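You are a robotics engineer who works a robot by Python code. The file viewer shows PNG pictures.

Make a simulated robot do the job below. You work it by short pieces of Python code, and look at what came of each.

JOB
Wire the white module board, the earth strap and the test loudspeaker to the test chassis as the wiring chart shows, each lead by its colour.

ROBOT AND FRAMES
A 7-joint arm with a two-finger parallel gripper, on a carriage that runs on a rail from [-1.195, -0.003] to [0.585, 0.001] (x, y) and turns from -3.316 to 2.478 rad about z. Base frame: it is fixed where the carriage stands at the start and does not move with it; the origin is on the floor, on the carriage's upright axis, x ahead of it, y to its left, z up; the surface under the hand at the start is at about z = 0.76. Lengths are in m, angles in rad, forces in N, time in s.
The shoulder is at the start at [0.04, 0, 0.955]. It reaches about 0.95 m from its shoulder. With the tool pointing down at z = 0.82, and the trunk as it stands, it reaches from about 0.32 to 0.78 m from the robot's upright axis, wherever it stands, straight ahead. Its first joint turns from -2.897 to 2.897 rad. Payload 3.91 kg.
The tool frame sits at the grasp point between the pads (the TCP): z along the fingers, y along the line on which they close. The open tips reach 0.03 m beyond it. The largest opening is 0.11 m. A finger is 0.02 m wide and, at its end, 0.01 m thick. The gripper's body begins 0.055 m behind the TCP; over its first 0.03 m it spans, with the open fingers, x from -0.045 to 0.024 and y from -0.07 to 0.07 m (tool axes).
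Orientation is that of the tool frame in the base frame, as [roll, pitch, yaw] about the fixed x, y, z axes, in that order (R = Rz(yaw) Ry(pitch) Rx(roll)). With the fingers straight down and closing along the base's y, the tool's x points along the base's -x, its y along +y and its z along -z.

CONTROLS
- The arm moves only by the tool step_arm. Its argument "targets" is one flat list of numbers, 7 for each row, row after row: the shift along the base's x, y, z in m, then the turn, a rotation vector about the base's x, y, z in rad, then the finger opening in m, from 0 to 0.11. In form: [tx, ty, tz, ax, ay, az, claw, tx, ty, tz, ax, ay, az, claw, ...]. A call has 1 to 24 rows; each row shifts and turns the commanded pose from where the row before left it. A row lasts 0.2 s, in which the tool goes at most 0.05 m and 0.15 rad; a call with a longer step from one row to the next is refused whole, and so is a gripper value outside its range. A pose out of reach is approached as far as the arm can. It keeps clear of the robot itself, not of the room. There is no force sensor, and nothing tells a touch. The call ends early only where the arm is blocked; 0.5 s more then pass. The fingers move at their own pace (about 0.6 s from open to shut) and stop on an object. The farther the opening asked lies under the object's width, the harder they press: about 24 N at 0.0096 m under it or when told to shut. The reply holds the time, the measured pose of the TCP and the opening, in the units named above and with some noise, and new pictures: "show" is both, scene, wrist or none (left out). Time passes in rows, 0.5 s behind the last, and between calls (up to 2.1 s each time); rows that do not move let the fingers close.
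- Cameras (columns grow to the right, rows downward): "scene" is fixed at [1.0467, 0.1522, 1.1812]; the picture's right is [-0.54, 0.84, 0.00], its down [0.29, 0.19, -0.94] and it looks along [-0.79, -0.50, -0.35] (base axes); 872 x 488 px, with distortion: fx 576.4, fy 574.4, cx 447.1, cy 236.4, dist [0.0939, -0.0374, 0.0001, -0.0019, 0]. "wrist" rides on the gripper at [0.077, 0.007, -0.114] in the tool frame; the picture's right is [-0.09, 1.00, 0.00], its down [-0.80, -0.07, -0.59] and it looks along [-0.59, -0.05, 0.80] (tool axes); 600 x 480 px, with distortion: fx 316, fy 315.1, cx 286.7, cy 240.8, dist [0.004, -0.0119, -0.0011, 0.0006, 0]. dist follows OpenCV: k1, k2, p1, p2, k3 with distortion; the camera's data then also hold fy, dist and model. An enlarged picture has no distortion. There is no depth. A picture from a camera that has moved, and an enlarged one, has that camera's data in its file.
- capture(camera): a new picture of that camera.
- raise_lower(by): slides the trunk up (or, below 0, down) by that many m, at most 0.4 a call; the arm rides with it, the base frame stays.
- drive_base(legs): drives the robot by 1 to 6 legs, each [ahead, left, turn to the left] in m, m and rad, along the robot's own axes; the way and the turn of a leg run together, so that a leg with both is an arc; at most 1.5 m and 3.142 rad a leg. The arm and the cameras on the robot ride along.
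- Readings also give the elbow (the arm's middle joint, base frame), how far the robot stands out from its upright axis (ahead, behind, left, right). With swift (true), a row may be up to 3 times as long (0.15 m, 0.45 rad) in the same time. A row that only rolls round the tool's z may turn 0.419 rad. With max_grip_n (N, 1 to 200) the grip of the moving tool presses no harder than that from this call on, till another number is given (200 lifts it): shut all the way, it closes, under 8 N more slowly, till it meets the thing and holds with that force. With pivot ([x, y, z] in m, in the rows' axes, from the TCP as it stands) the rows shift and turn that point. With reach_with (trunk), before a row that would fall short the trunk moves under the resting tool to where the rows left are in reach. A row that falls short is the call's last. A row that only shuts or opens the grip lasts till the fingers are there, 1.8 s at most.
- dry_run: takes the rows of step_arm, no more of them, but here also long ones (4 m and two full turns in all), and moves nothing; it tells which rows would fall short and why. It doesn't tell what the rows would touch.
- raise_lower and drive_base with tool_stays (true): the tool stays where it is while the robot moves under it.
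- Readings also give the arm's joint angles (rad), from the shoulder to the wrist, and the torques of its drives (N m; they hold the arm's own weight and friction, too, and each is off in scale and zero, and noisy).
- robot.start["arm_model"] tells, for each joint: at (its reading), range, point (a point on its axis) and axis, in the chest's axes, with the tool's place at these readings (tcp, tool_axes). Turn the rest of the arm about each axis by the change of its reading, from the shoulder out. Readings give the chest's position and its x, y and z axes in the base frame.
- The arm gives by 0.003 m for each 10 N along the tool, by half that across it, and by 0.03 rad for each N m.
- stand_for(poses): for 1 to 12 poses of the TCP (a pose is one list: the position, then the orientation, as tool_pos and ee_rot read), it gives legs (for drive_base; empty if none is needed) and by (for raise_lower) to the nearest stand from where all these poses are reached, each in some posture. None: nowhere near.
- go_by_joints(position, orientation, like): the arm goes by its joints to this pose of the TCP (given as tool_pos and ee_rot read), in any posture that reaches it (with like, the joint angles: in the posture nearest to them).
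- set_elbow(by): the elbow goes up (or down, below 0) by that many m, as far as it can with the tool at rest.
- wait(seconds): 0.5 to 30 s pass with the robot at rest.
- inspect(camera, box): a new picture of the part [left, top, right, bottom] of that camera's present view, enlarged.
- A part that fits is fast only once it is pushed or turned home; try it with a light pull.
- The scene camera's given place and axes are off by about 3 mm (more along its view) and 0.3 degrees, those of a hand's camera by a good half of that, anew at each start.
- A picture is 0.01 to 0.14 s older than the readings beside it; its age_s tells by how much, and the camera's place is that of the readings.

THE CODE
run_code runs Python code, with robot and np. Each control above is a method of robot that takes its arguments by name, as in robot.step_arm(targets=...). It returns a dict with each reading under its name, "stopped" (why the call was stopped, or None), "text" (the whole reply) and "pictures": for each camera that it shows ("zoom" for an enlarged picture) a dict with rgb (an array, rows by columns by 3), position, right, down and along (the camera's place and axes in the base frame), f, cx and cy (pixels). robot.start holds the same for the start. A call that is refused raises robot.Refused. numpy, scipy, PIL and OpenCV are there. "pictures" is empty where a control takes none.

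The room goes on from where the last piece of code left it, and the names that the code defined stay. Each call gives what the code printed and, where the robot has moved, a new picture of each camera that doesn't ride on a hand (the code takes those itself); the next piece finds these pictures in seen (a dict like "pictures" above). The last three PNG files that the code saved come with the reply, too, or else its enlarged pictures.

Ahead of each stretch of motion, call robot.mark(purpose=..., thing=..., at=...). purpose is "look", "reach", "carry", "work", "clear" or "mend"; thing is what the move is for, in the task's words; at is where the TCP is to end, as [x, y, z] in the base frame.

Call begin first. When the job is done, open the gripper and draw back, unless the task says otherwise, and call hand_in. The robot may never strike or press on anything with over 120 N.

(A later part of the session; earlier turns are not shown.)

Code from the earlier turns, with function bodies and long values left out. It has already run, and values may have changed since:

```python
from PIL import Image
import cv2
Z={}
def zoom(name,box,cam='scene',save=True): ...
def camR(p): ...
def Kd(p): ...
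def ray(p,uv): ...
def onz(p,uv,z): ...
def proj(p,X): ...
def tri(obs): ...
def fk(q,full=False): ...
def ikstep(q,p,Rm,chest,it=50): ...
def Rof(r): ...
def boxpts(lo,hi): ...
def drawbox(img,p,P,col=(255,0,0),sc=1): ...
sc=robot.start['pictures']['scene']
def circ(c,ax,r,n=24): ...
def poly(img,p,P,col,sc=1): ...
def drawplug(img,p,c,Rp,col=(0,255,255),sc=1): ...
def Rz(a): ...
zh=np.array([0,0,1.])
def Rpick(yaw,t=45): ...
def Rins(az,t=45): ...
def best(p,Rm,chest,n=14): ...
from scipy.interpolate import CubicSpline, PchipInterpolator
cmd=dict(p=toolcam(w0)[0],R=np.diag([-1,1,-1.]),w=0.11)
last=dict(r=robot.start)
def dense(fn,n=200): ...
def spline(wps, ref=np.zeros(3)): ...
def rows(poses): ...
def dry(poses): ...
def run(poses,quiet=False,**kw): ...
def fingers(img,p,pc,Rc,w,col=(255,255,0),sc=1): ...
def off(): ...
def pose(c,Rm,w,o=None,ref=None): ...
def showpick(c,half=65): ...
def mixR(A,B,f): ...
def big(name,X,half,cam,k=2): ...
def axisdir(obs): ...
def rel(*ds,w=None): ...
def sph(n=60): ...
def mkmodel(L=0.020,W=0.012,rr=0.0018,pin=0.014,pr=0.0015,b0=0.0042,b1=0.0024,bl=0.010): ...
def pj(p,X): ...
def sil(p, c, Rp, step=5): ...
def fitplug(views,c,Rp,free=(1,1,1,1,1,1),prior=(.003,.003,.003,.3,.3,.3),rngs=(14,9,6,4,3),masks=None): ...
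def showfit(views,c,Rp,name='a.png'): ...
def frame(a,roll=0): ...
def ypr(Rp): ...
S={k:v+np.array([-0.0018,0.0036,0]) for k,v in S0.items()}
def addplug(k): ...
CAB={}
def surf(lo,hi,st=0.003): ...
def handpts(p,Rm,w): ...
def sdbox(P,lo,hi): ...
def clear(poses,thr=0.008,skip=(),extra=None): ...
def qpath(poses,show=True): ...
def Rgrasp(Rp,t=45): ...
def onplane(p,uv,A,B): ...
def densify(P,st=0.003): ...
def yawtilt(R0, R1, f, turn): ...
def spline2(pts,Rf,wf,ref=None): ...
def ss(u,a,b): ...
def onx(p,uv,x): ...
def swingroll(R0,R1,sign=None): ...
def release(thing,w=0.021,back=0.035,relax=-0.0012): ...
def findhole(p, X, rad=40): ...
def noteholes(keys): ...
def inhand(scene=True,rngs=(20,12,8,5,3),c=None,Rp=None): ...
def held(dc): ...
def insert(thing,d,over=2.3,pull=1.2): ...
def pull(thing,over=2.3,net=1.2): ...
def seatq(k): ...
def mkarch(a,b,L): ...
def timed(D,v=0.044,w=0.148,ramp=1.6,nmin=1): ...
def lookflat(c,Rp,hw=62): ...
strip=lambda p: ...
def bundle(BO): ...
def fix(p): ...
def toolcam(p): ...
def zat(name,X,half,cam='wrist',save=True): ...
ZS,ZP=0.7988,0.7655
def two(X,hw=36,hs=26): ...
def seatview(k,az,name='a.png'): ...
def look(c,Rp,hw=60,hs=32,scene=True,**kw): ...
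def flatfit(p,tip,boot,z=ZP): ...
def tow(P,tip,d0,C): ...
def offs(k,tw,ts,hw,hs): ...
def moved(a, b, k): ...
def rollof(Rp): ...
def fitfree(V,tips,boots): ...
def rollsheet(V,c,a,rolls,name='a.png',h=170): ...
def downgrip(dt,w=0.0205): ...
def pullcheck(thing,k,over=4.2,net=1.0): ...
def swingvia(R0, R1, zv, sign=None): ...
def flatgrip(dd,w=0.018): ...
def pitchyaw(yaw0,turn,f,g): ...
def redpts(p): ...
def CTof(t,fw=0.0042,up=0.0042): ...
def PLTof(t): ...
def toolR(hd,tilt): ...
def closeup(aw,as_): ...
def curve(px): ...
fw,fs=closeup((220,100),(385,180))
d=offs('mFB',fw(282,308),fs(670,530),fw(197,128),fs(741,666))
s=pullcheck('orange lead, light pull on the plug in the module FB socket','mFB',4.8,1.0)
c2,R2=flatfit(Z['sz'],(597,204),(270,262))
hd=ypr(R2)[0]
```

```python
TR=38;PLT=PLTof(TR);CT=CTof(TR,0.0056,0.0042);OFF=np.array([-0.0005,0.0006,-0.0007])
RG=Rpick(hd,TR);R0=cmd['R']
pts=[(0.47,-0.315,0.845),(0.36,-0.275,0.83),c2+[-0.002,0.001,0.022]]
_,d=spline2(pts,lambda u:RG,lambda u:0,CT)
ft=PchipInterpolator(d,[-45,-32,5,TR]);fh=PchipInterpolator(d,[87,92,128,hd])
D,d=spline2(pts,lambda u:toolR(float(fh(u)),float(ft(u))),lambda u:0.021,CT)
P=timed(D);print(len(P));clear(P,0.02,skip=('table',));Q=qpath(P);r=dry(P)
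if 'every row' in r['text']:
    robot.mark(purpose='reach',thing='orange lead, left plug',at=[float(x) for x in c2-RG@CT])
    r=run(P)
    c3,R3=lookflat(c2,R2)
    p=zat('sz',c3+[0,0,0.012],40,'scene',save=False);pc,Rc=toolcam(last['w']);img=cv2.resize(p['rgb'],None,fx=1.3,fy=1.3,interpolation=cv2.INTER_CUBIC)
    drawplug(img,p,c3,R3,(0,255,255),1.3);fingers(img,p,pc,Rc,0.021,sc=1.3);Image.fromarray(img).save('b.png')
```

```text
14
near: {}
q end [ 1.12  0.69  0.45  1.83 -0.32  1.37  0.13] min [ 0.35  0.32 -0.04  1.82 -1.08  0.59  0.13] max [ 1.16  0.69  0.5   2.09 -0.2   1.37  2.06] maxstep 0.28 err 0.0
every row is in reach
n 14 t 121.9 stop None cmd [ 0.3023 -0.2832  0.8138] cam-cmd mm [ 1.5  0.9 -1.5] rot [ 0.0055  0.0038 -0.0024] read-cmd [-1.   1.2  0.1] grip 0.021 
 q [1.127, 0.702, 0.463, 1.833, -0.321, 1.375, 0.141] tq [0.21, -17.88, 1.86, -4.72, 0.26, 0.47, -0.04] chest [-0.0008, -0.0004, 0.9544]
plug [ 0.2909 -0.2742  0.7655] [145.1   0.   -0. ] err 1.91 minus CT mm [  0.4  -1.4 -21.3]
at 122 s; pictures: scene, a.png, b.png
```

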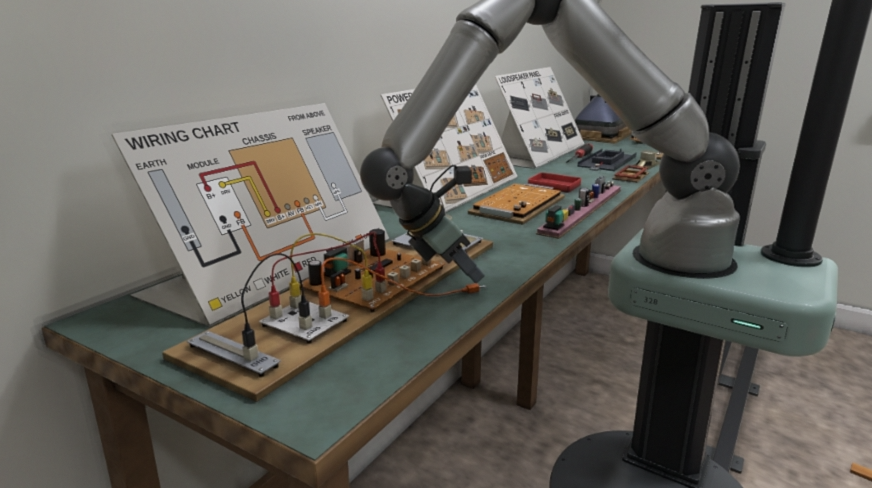

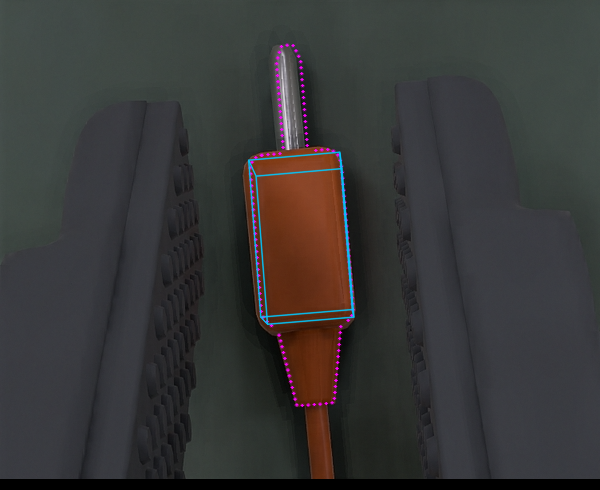

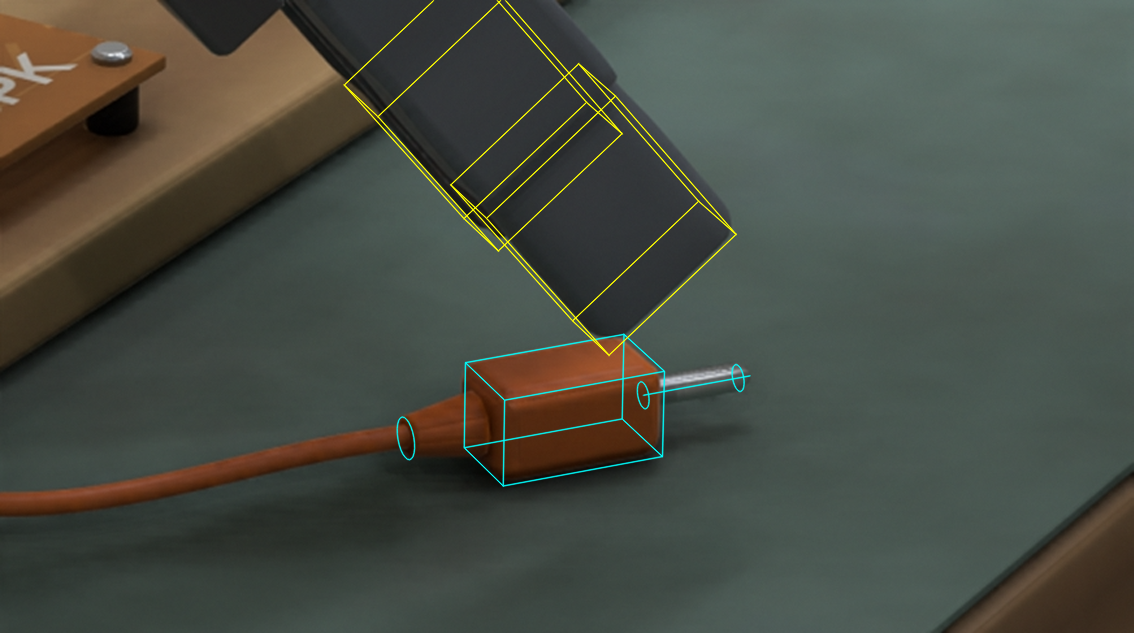

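```python
r=flatgrip((0.1,-1.8,-21.2),w=0.021)
c,Rp=inhand()
CH,PP=held((0.8,-0.2,0.2));OFF=np.array([-0.0003,0.0008,-0.0003])
RI=Rins(-86,TR);tg=S['cFB']+[0,0,0.0297]
pts=[(0.298,-0.278,0.795),(0.322,-0.305,0.826),(0.337,-0.345,0.835),tg]
_,d=spline2(pts,lambda u:RI,lambda u:0,CH);print(d)
ft=PchipInterpolator(d,[TR,25,-10,-40,-(90-TR)]);fh=PchipInterpolator(d,[hd,138,112,97,94])
D,d=spline2(pts,lambda u:toolR(float(fh(u)),float(ft(u))),lambda u:0,CH)
P=timed(D);print(len(P));clear(P,0.025,extra=PP,skip=('table','orange'));Q=qpath(P);print(Q[::2].round(2));r=dry(P)
```

```text
n 5 t 123.6 stop None cmd [ 0.3024 -0.285   0.7926] cam-cmd mm [-0.5  1.5 -1.2] rot [ 0.005   0.0019 -0.0025] read-cmd [-1.5  1.2 -1.9] grip 0.0107 
 q [1.129, 0.747, 0.463, 1.833, -0.346, 1.335, 0.157] tq [0.57, -18.27, 1.77, -4.42, 0.29, 0.48, -0.13] chest [-0.0008, -0.0004, 0.9548]
plug [ 0.2888 -0.2748  0.7655] [145.    0.2  -0.9] err 0.45 in tool mm [-0.6 -0.6 -0.1] rel ypr [ 0.5  0.5 -0.7]
[0.     0.1941 0.5038 0.7878 1.    ]
14
near: {('plug', 'cFB'): (5.4, 13), ('f+', 'cAV'): (22.9, 13), ('f+', 'cFB'): (20.4, 13), ('f-', 'cFB'): (20.3, 13), ('f-', 'cKEY'): (22.4, 13), ('plug', 'chassis'): (22.8, 13)}
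q end [ 0.53  0.39 -0.06  2.38 -1.91  0.7   2.69] min [ 0.53  0.21 -0.06  1.85 -1.91  0.37  0.16] max [ 1.25  0.71  0.51  2.38 -0.21  1.31  2.69] maxstep 0.48 err 0.0
[[ 1.14  0.71  0.47  1.85 -0.33  1.31  0.16  0.  ]
 [ 1.22  0.53  0.5   1.97 -0.26  1.09  0.21  0.  ]
 [ 1.25  0.39  0.5   2.09 -0.21  0.86  0.33  0.  ]
 [ 1.2   0.28  0.45  2.2  -0.26  0.62  0.56  0.  ]
 [ 0.98  0.21  0.26  2.3  -0.6   0.41  1.08  0.  ]
 [ 0.63  0.23 -0.01  2.37 -1.35  0.41  2.01  0.  ]
 [ 0.53  0.35 -0.05  2.38 -1.84  0.66  2.62  0.  ]]
every row is in reach
at 124 s; pictures: scene, a.png
```

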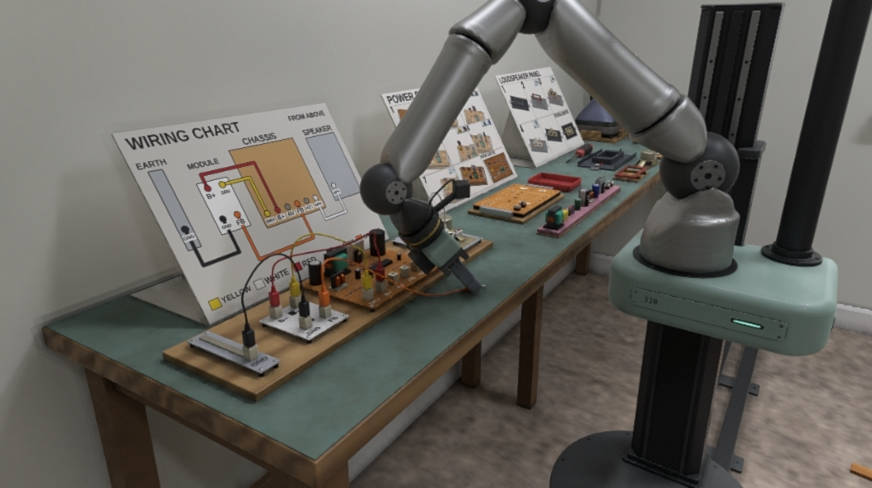

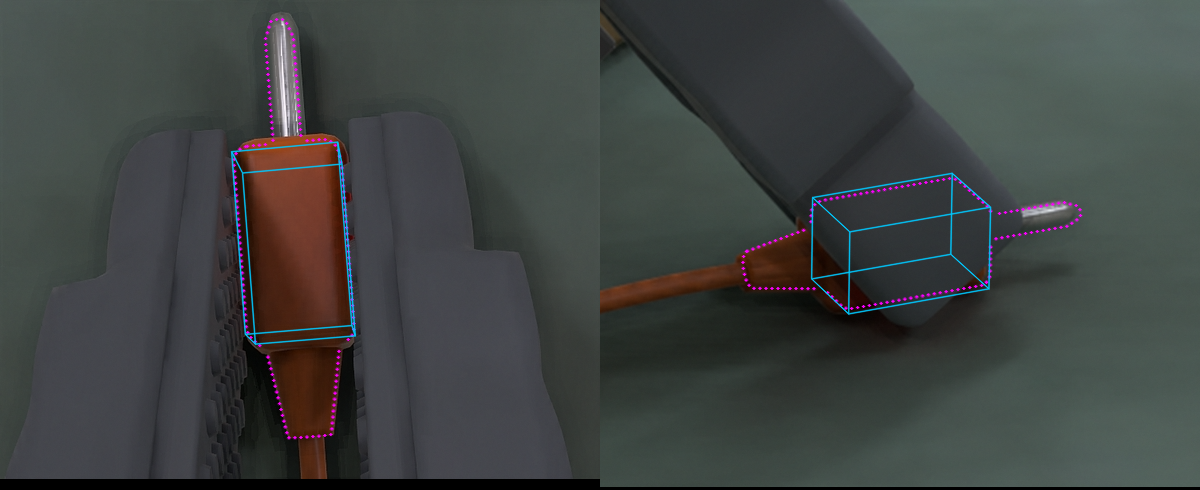

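```python
CH,PP=held((1.0,-0.2,-0.3));RI=Rins(-92,TR)
ft=PchipInterpolator(d,[TR,25,-10,-40,-(90-TR)]);fh=PchipInterpolator(d,[hd,135,100,89,88])
D,d=spline2(pts,lambda u:toolR(float(fh(u)),float(ft(u))),lambda u:0,CH)
P=timed(D,w=0.125);print(len(P));clear(P,0.02,extra=PP,skip=('table','orange'));Q=qpath(P);r=dry(P)
if 'every row' in r['text']:
    robot.mark(purpose='carry',thing='orange lead, left plug to the chassis FB socket',at=[float(x) for x in S['cFB']+[0,0,0.01]-RI@CH])
    r=run(P)
    two(S['cFB']+[0,0,0.008],40,28);fw,fs=closeup((220,100),(385,180))
```

```text
17
near: {('plug', 'cFB'): (5.4, 16)}
q end [ 0.49  0.41 -0.08  2.33 -1.74  0.74  2.63] min [ 0.49  0.23 -0.08  1.84 -1.74  0.47  0.16] max [ 1.24  0.72  0.49  2.33 -0.17  1.31  2.63] maxstep 0.33 err 0.0
every row is in reach
n 17 t 127.5 stop None cmd [ 0.3419 -0.3529  0.8456] cam-cmd mm [-0.1  1.1 -0.6] rot [-0.0004 -0.0047  0.003 ] read-cmd [-1.3  0.1 -1.2] grip 0.0107 
 q [0.487, 0.412, -0.077, 2.334, -1.749, 0.737, 2.649] tq [0.55, -14.16, -0.95, -4.89, -0.11, 0.46, -0.15] chest [-0.0008, -0.0004, 0.9545]
at 127 s; pictures: scene, a.png, b.png, c.png
```

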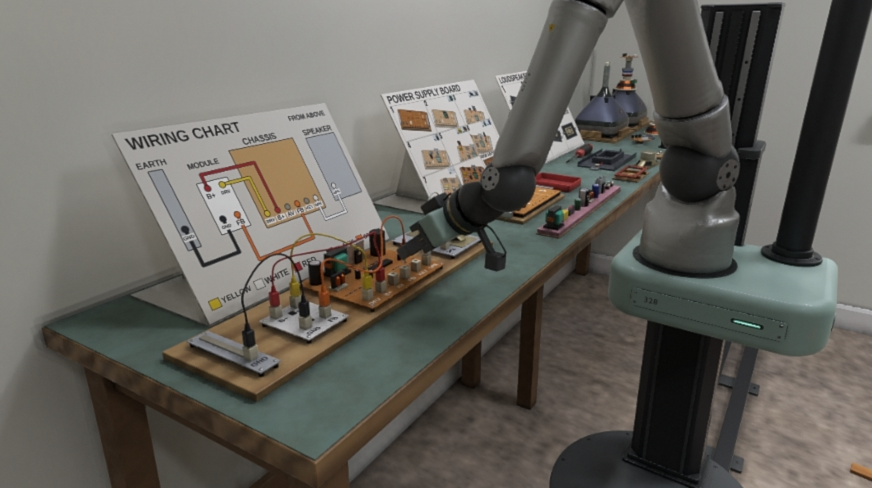

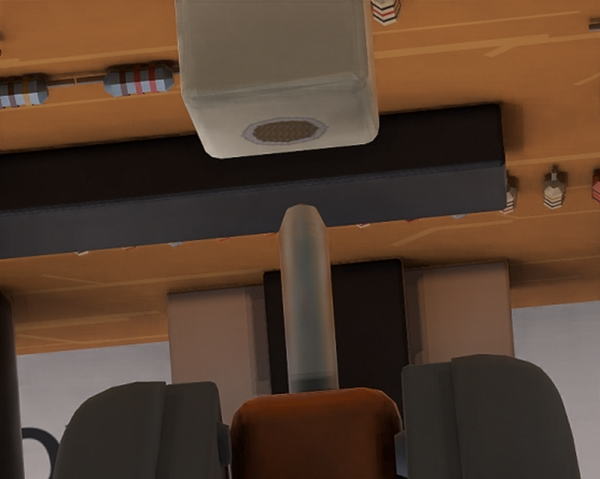

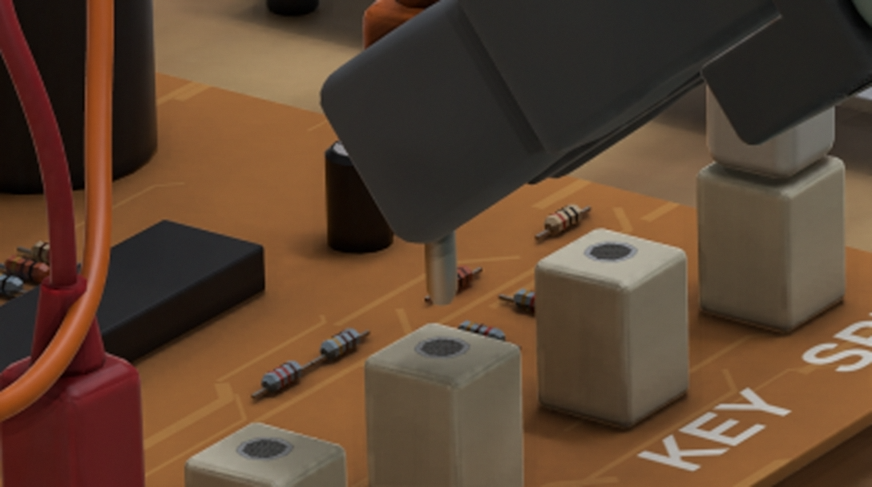

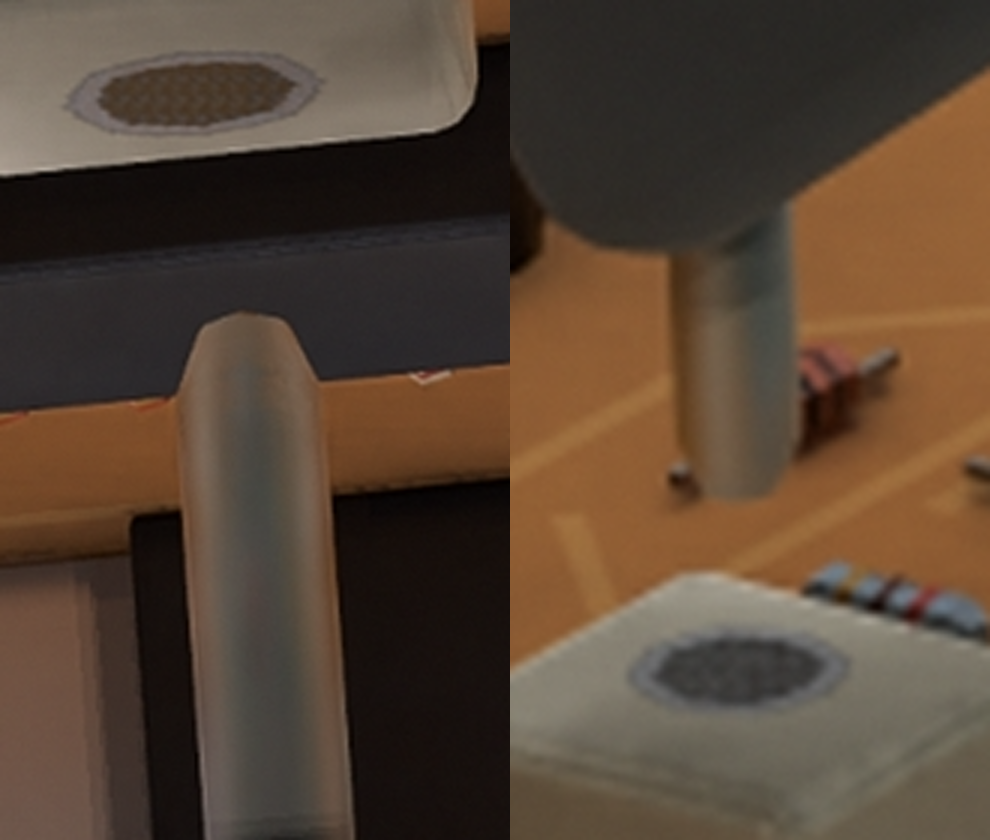

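```python
d=offs('cFB',fw(245,325),fs(741,488),fw(195,94),fs(740,671))
assert np.abs(d[:2]).max()<2.8 and 3<d[2]<8
r=insert('orange lead, press plug into the chassis FB socket',d,over=4.7)
g1=zat('wz',S['cFB']+[0,0,0.008],45)
p=seatview('cFB',-92,'a.png')
```

```text
H (array([ 0.34  , -0.3774,  0.7987]), [0.2, 0.2]) T (array([ 0.3409, -0.3765,  0.8046]), [0.18, 0.18]) 
 tip-hole mm [0.85 0.85 5.91] tip in tool [ 0.0166 -0.0003  0.0444]
n 7 t 129.2 stop None cmd [ 0.3411 -0.3537  0.821 ] cam-cmd mm [0.5 1.9 3. ] rot [-0.0081 -0.0055  0.0033] read-cmd [-1.2  2.7  4.1] grip 0.0107 
 q [0.489, 0.471, -0.077, 2.337, -1.822, 0.756, 2.749] tq [1.44, -9.98, -0.96, -1.75, 0.51, -0.72, -0.15] chest [-0.0011, -0.0, 0.9546]
at 129 s; pictures: scene, wz.png, a.png
```

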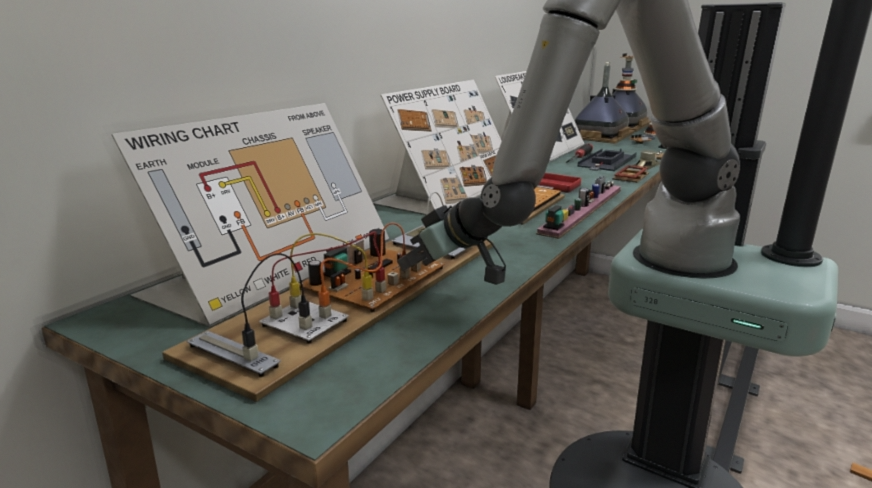

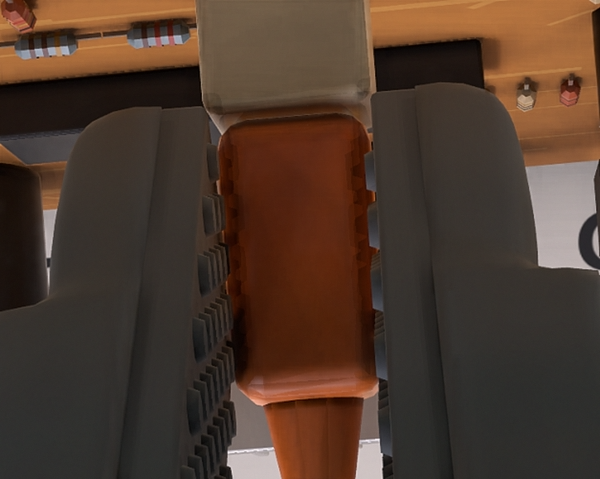

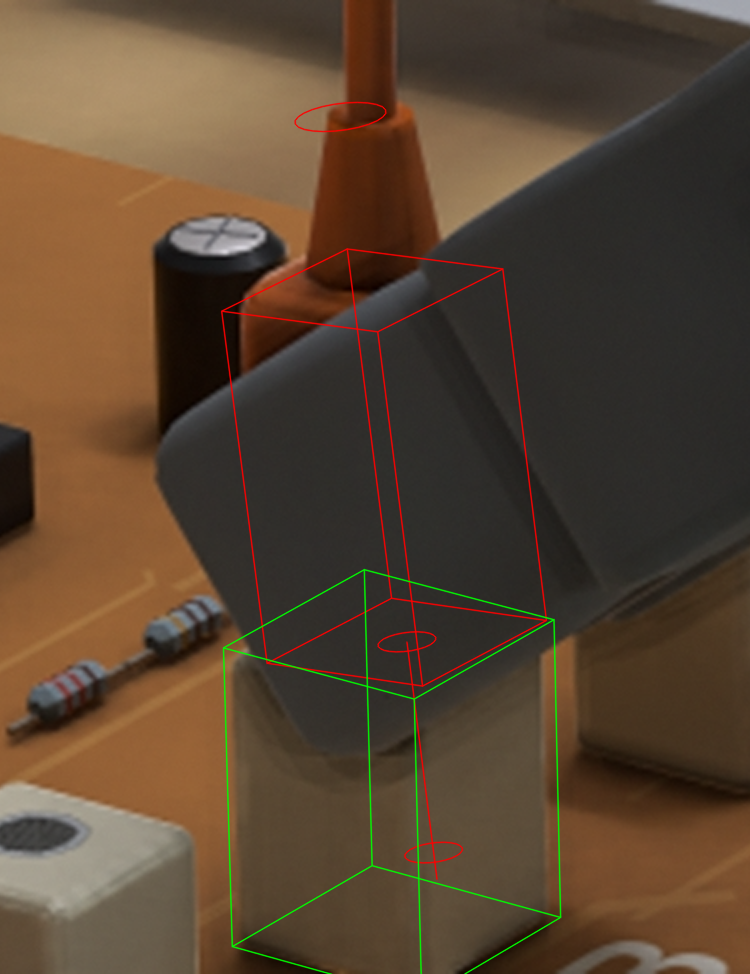

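```python
s=pullcheck('orange lead, light pull on the plug in the chassis FB socket','cFB',4.4,1.0)
addplug('cFB')
p0=cmd['p']+[0,0,-0.001];R0=cmd['R'];z=R0[:,2];c0=p0+R0@CT+OFF
pts=[c0-z*0.035,c0+[0.02,0.07,0.075],c0+[0.06,0.10,0.19]]
_,d=spline2(pts,lambda u:R0,lambda u:0,CT)
ft=PchipInterpolator(d,[-(90-TR),-(90-TR),-43,-25]);fo=PchipInterpolator(d,[0.021,0.021,0.05,0.11])
D,d=spline2(pts,lambda u:toolR(88,float(ft(u))),lambda u:fo(u),CT)
PF=[(p0,R0,0.021)]+timed(D,v=0.035,ramp=2.5);print(len(PF));clear(PF,0.02,skip=('table','orange'));Q=qpath(PF);r=dry(PF)
```

```text
n 2 t 129.8 stop None cmd [ 0.3411 -0.3537  0.8264] cam-cmd mm [ 0.  -0.  -2.1] rot [ 0.0009 -0.0024  0.0033] read-cmd [-1.1  2.3 -1. ] grip 0.0107 
 q [0.492, 0.464, -0.077, 2.335, -1.81, 0.744, 2.73] tq [1.54, -15.28, -1.98, -4.01, -0.01, 0.92, -0.1] chest [-0.0006, -0.0005, 0.9542]
socket shift in the hand picture, mm 0.1 0.0 match 0.96
11
near: {('f+', 'chassis'): (17.3, 0), ('f+', 'cAV'): (5.4, 0), ('f+', 'cFB'): (3.6, 0), ('f+', 'plug cFB'): (2.7, 0), ('f-', 'chassis'): (17.3, 0), ('f-', 'cFB'): (4.4, 0), ('f-', 'cKEY'): (4.5, 0), ('f-', 'plug cFB'): (3.9, 0)}
q end [ 0.53  0.07  0.08  1.94 -0.48  1.    1.4 ] min [ 0.43  0.07 -0.08  1.94 -1.8   0.75  1.4 ] max [ 0.53  0.47  0.08  2.37 -0.48  1.    2.72] maxstep 0.24 err 0.0
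every row is in reach
at 130 s; pictures: scene, b.png
```

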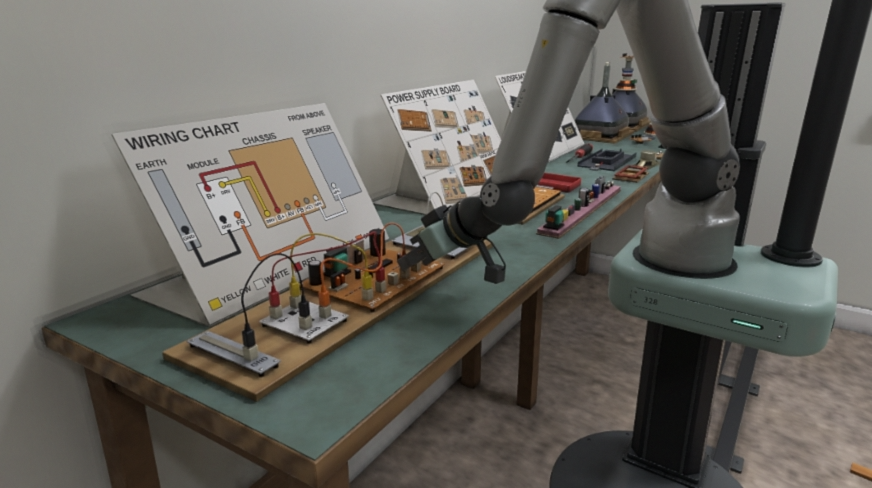

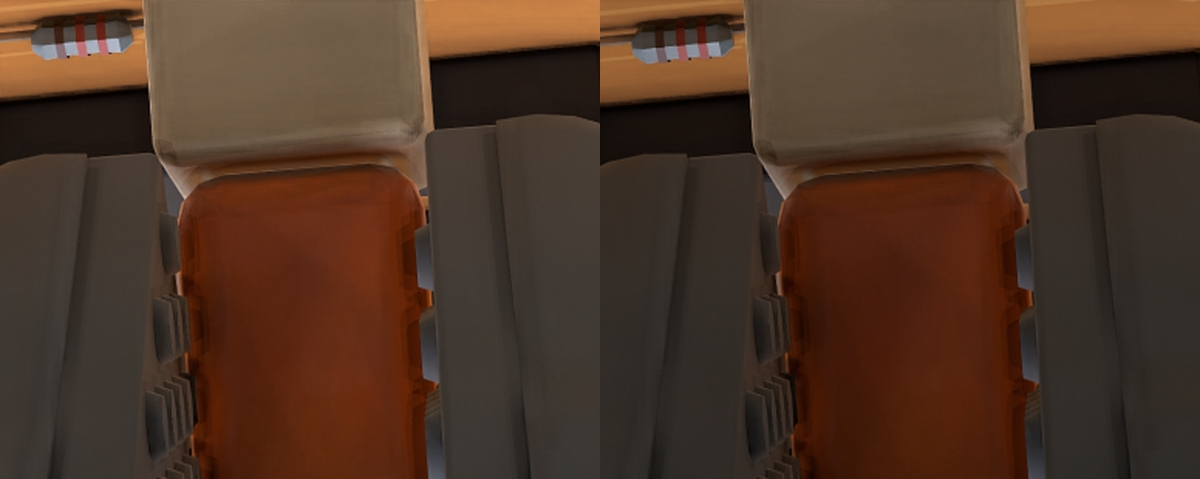

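```python
pts=[c0-z*0.035,c0+[0.002,0.07,0.07],c0+[0.03,0.095,0.19]]
D,d=spline2(pts,lambda u:toolR(88,float(ft(u))),lambda u:fo(u),CT)
PF=[(p0,R0,0.021)]+timed(D,v=0.035,ramp=2.5);Q=qpath(PF);r=dry(PF)
if 'every row' in r['text']:
    robot.mark(purpose='clear',thing='orange lead, left plug',at=[float(x) for x in PF[-1][0]])
    r=run(PF)
    ims=[]
    for k in ['eGND','mGND','mB','mDRV','mFB','cDRV','cB','cFB','cSPK','sSPK']:
        dist=np.linalg.norm(S[k]-sc['position']);p=zat('fin_'+k,S[k]+[0,0,0.009],29/dist,'scene',save=False);img=p['rgb'].copy()
        poly(img,p,circ(S[k]+[0,0,0.0303],zh,0.0024),(0,255,255))
        u=int(proj(p,S[k])[0]);img=img[:,u-140:u+140].copy();cv2.putText(img,k,(5,22),0,0.7,(255,255,255),2);ims.append(img[:480])
    Image.fromarray(np.vstack([np.hstack(ims[:5]),np.hstack(ims[5:])])).save('a.png')
    zoom('fin',[170,185,500,385])
    Image.fromarray(last['w']['rgb']).save('c.png')
```

```text
q end [ 0.52  0.01  0.02  2.02 -0.48  0.97  1.35] min [ 0.43  0.01 -0.08  2.02 -1.8   0.72  1.35] max [ 0.52  0.47  0.04  2.38 -0.48  0.97  2.72] maxstep 0.26 err 0.0
every row is in reach
n 11 t 132.5 stop None cmd [ 0.3707 -0.2688  1.0253] cam-cmd mm [-0.4  0.4 -1.5] rot [ 0.0027 -0.0042  0.0053] read-cmd [-2.3  1.1 -1.9] grip 0.11 
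 q [0.508, 0.003, 0.007, 2.026, -0.471, 0.958, 1.346] tq [0.55, -9.62, -0.3, -6.69, -0.35, -0.17, -0.08] chest [-0.0008, -0.0004, 0.9545]
at 132 s; pictures: scene, a.png, fin.png, c.png
```

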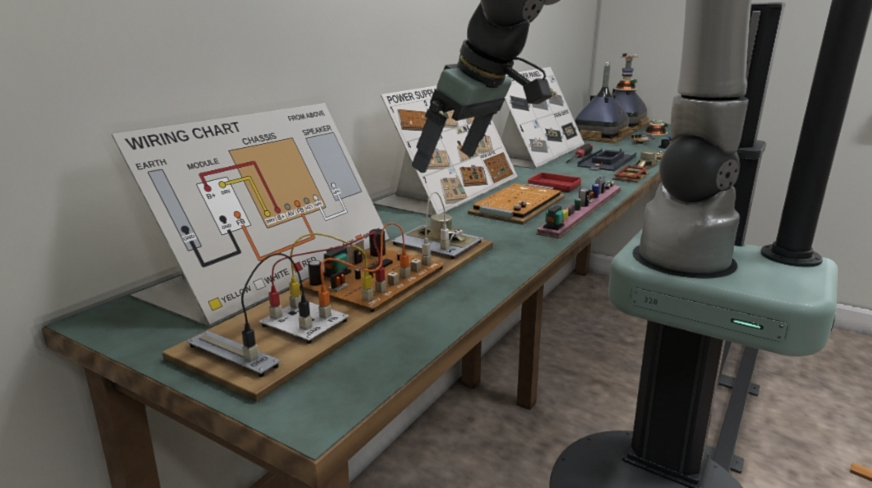

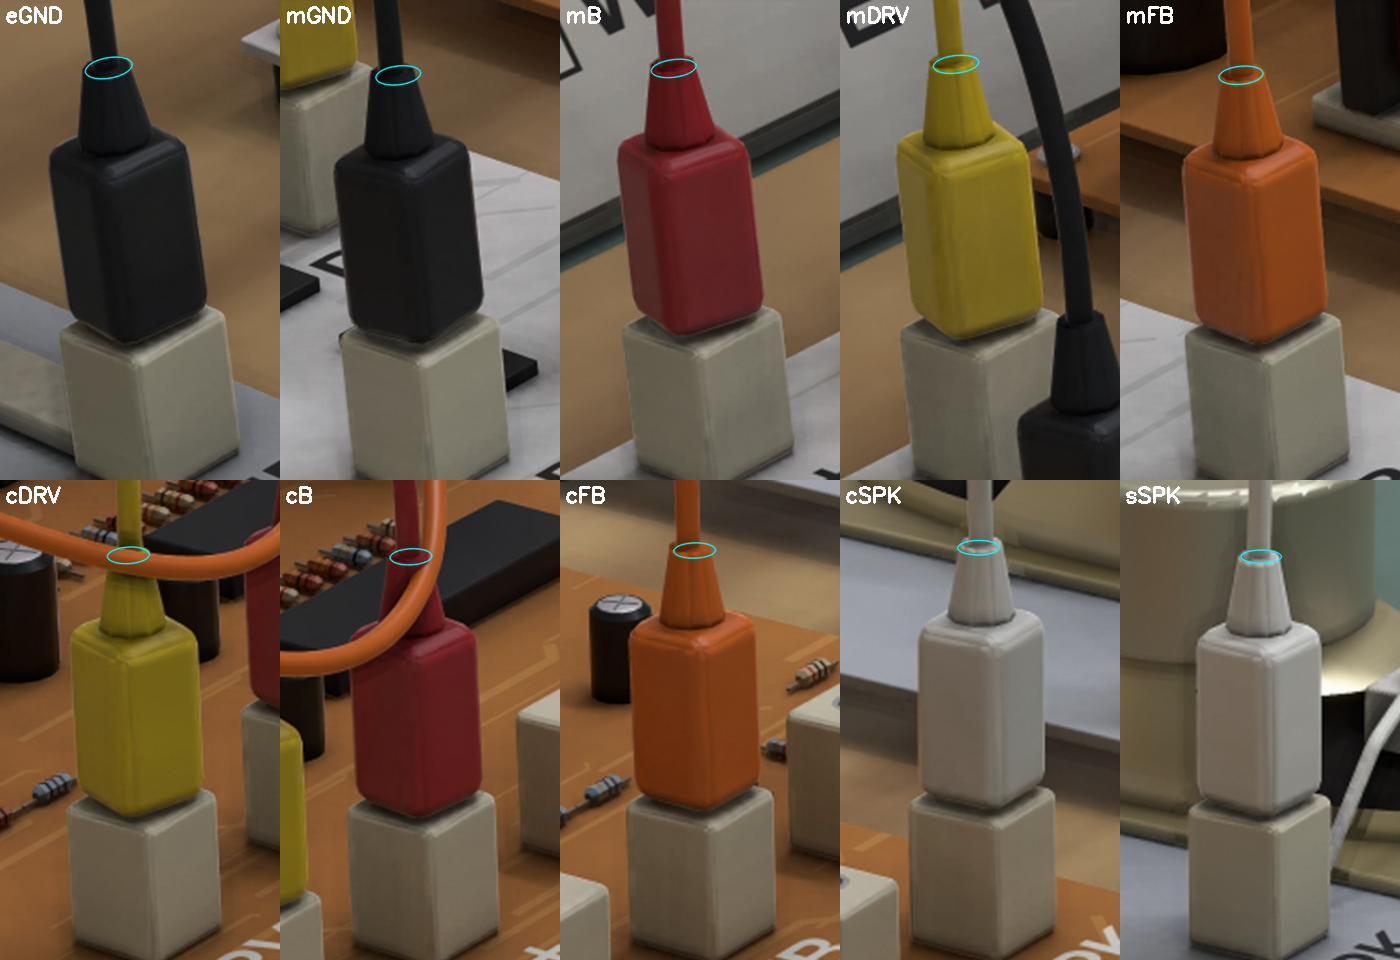

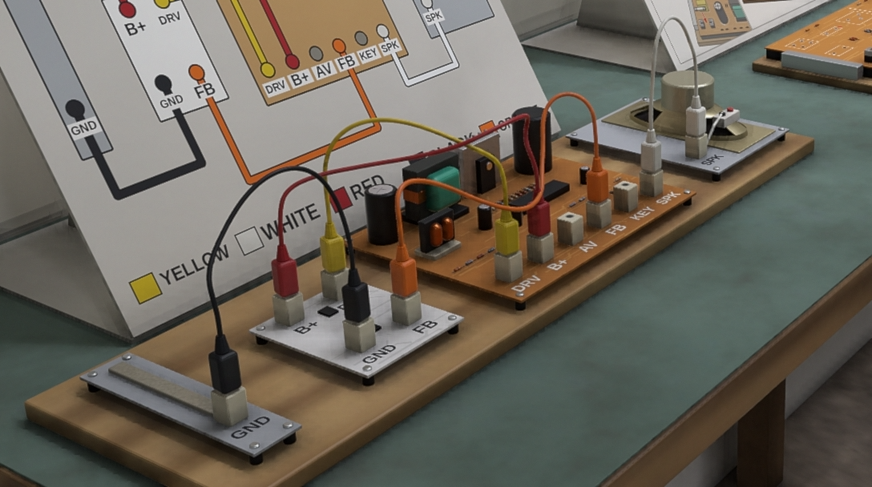

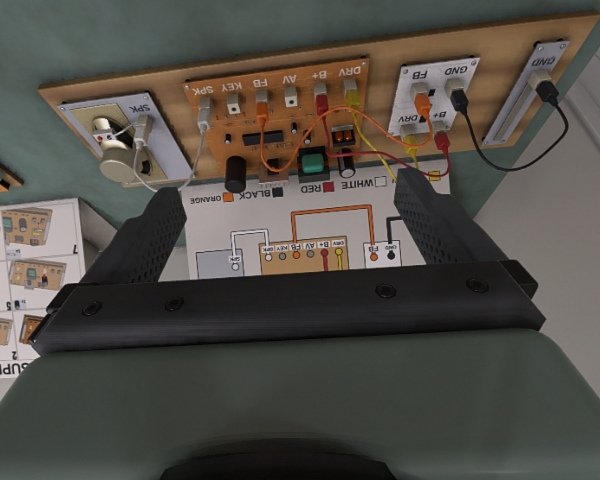

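Request:
hand_in()

```text
Handed in.
```

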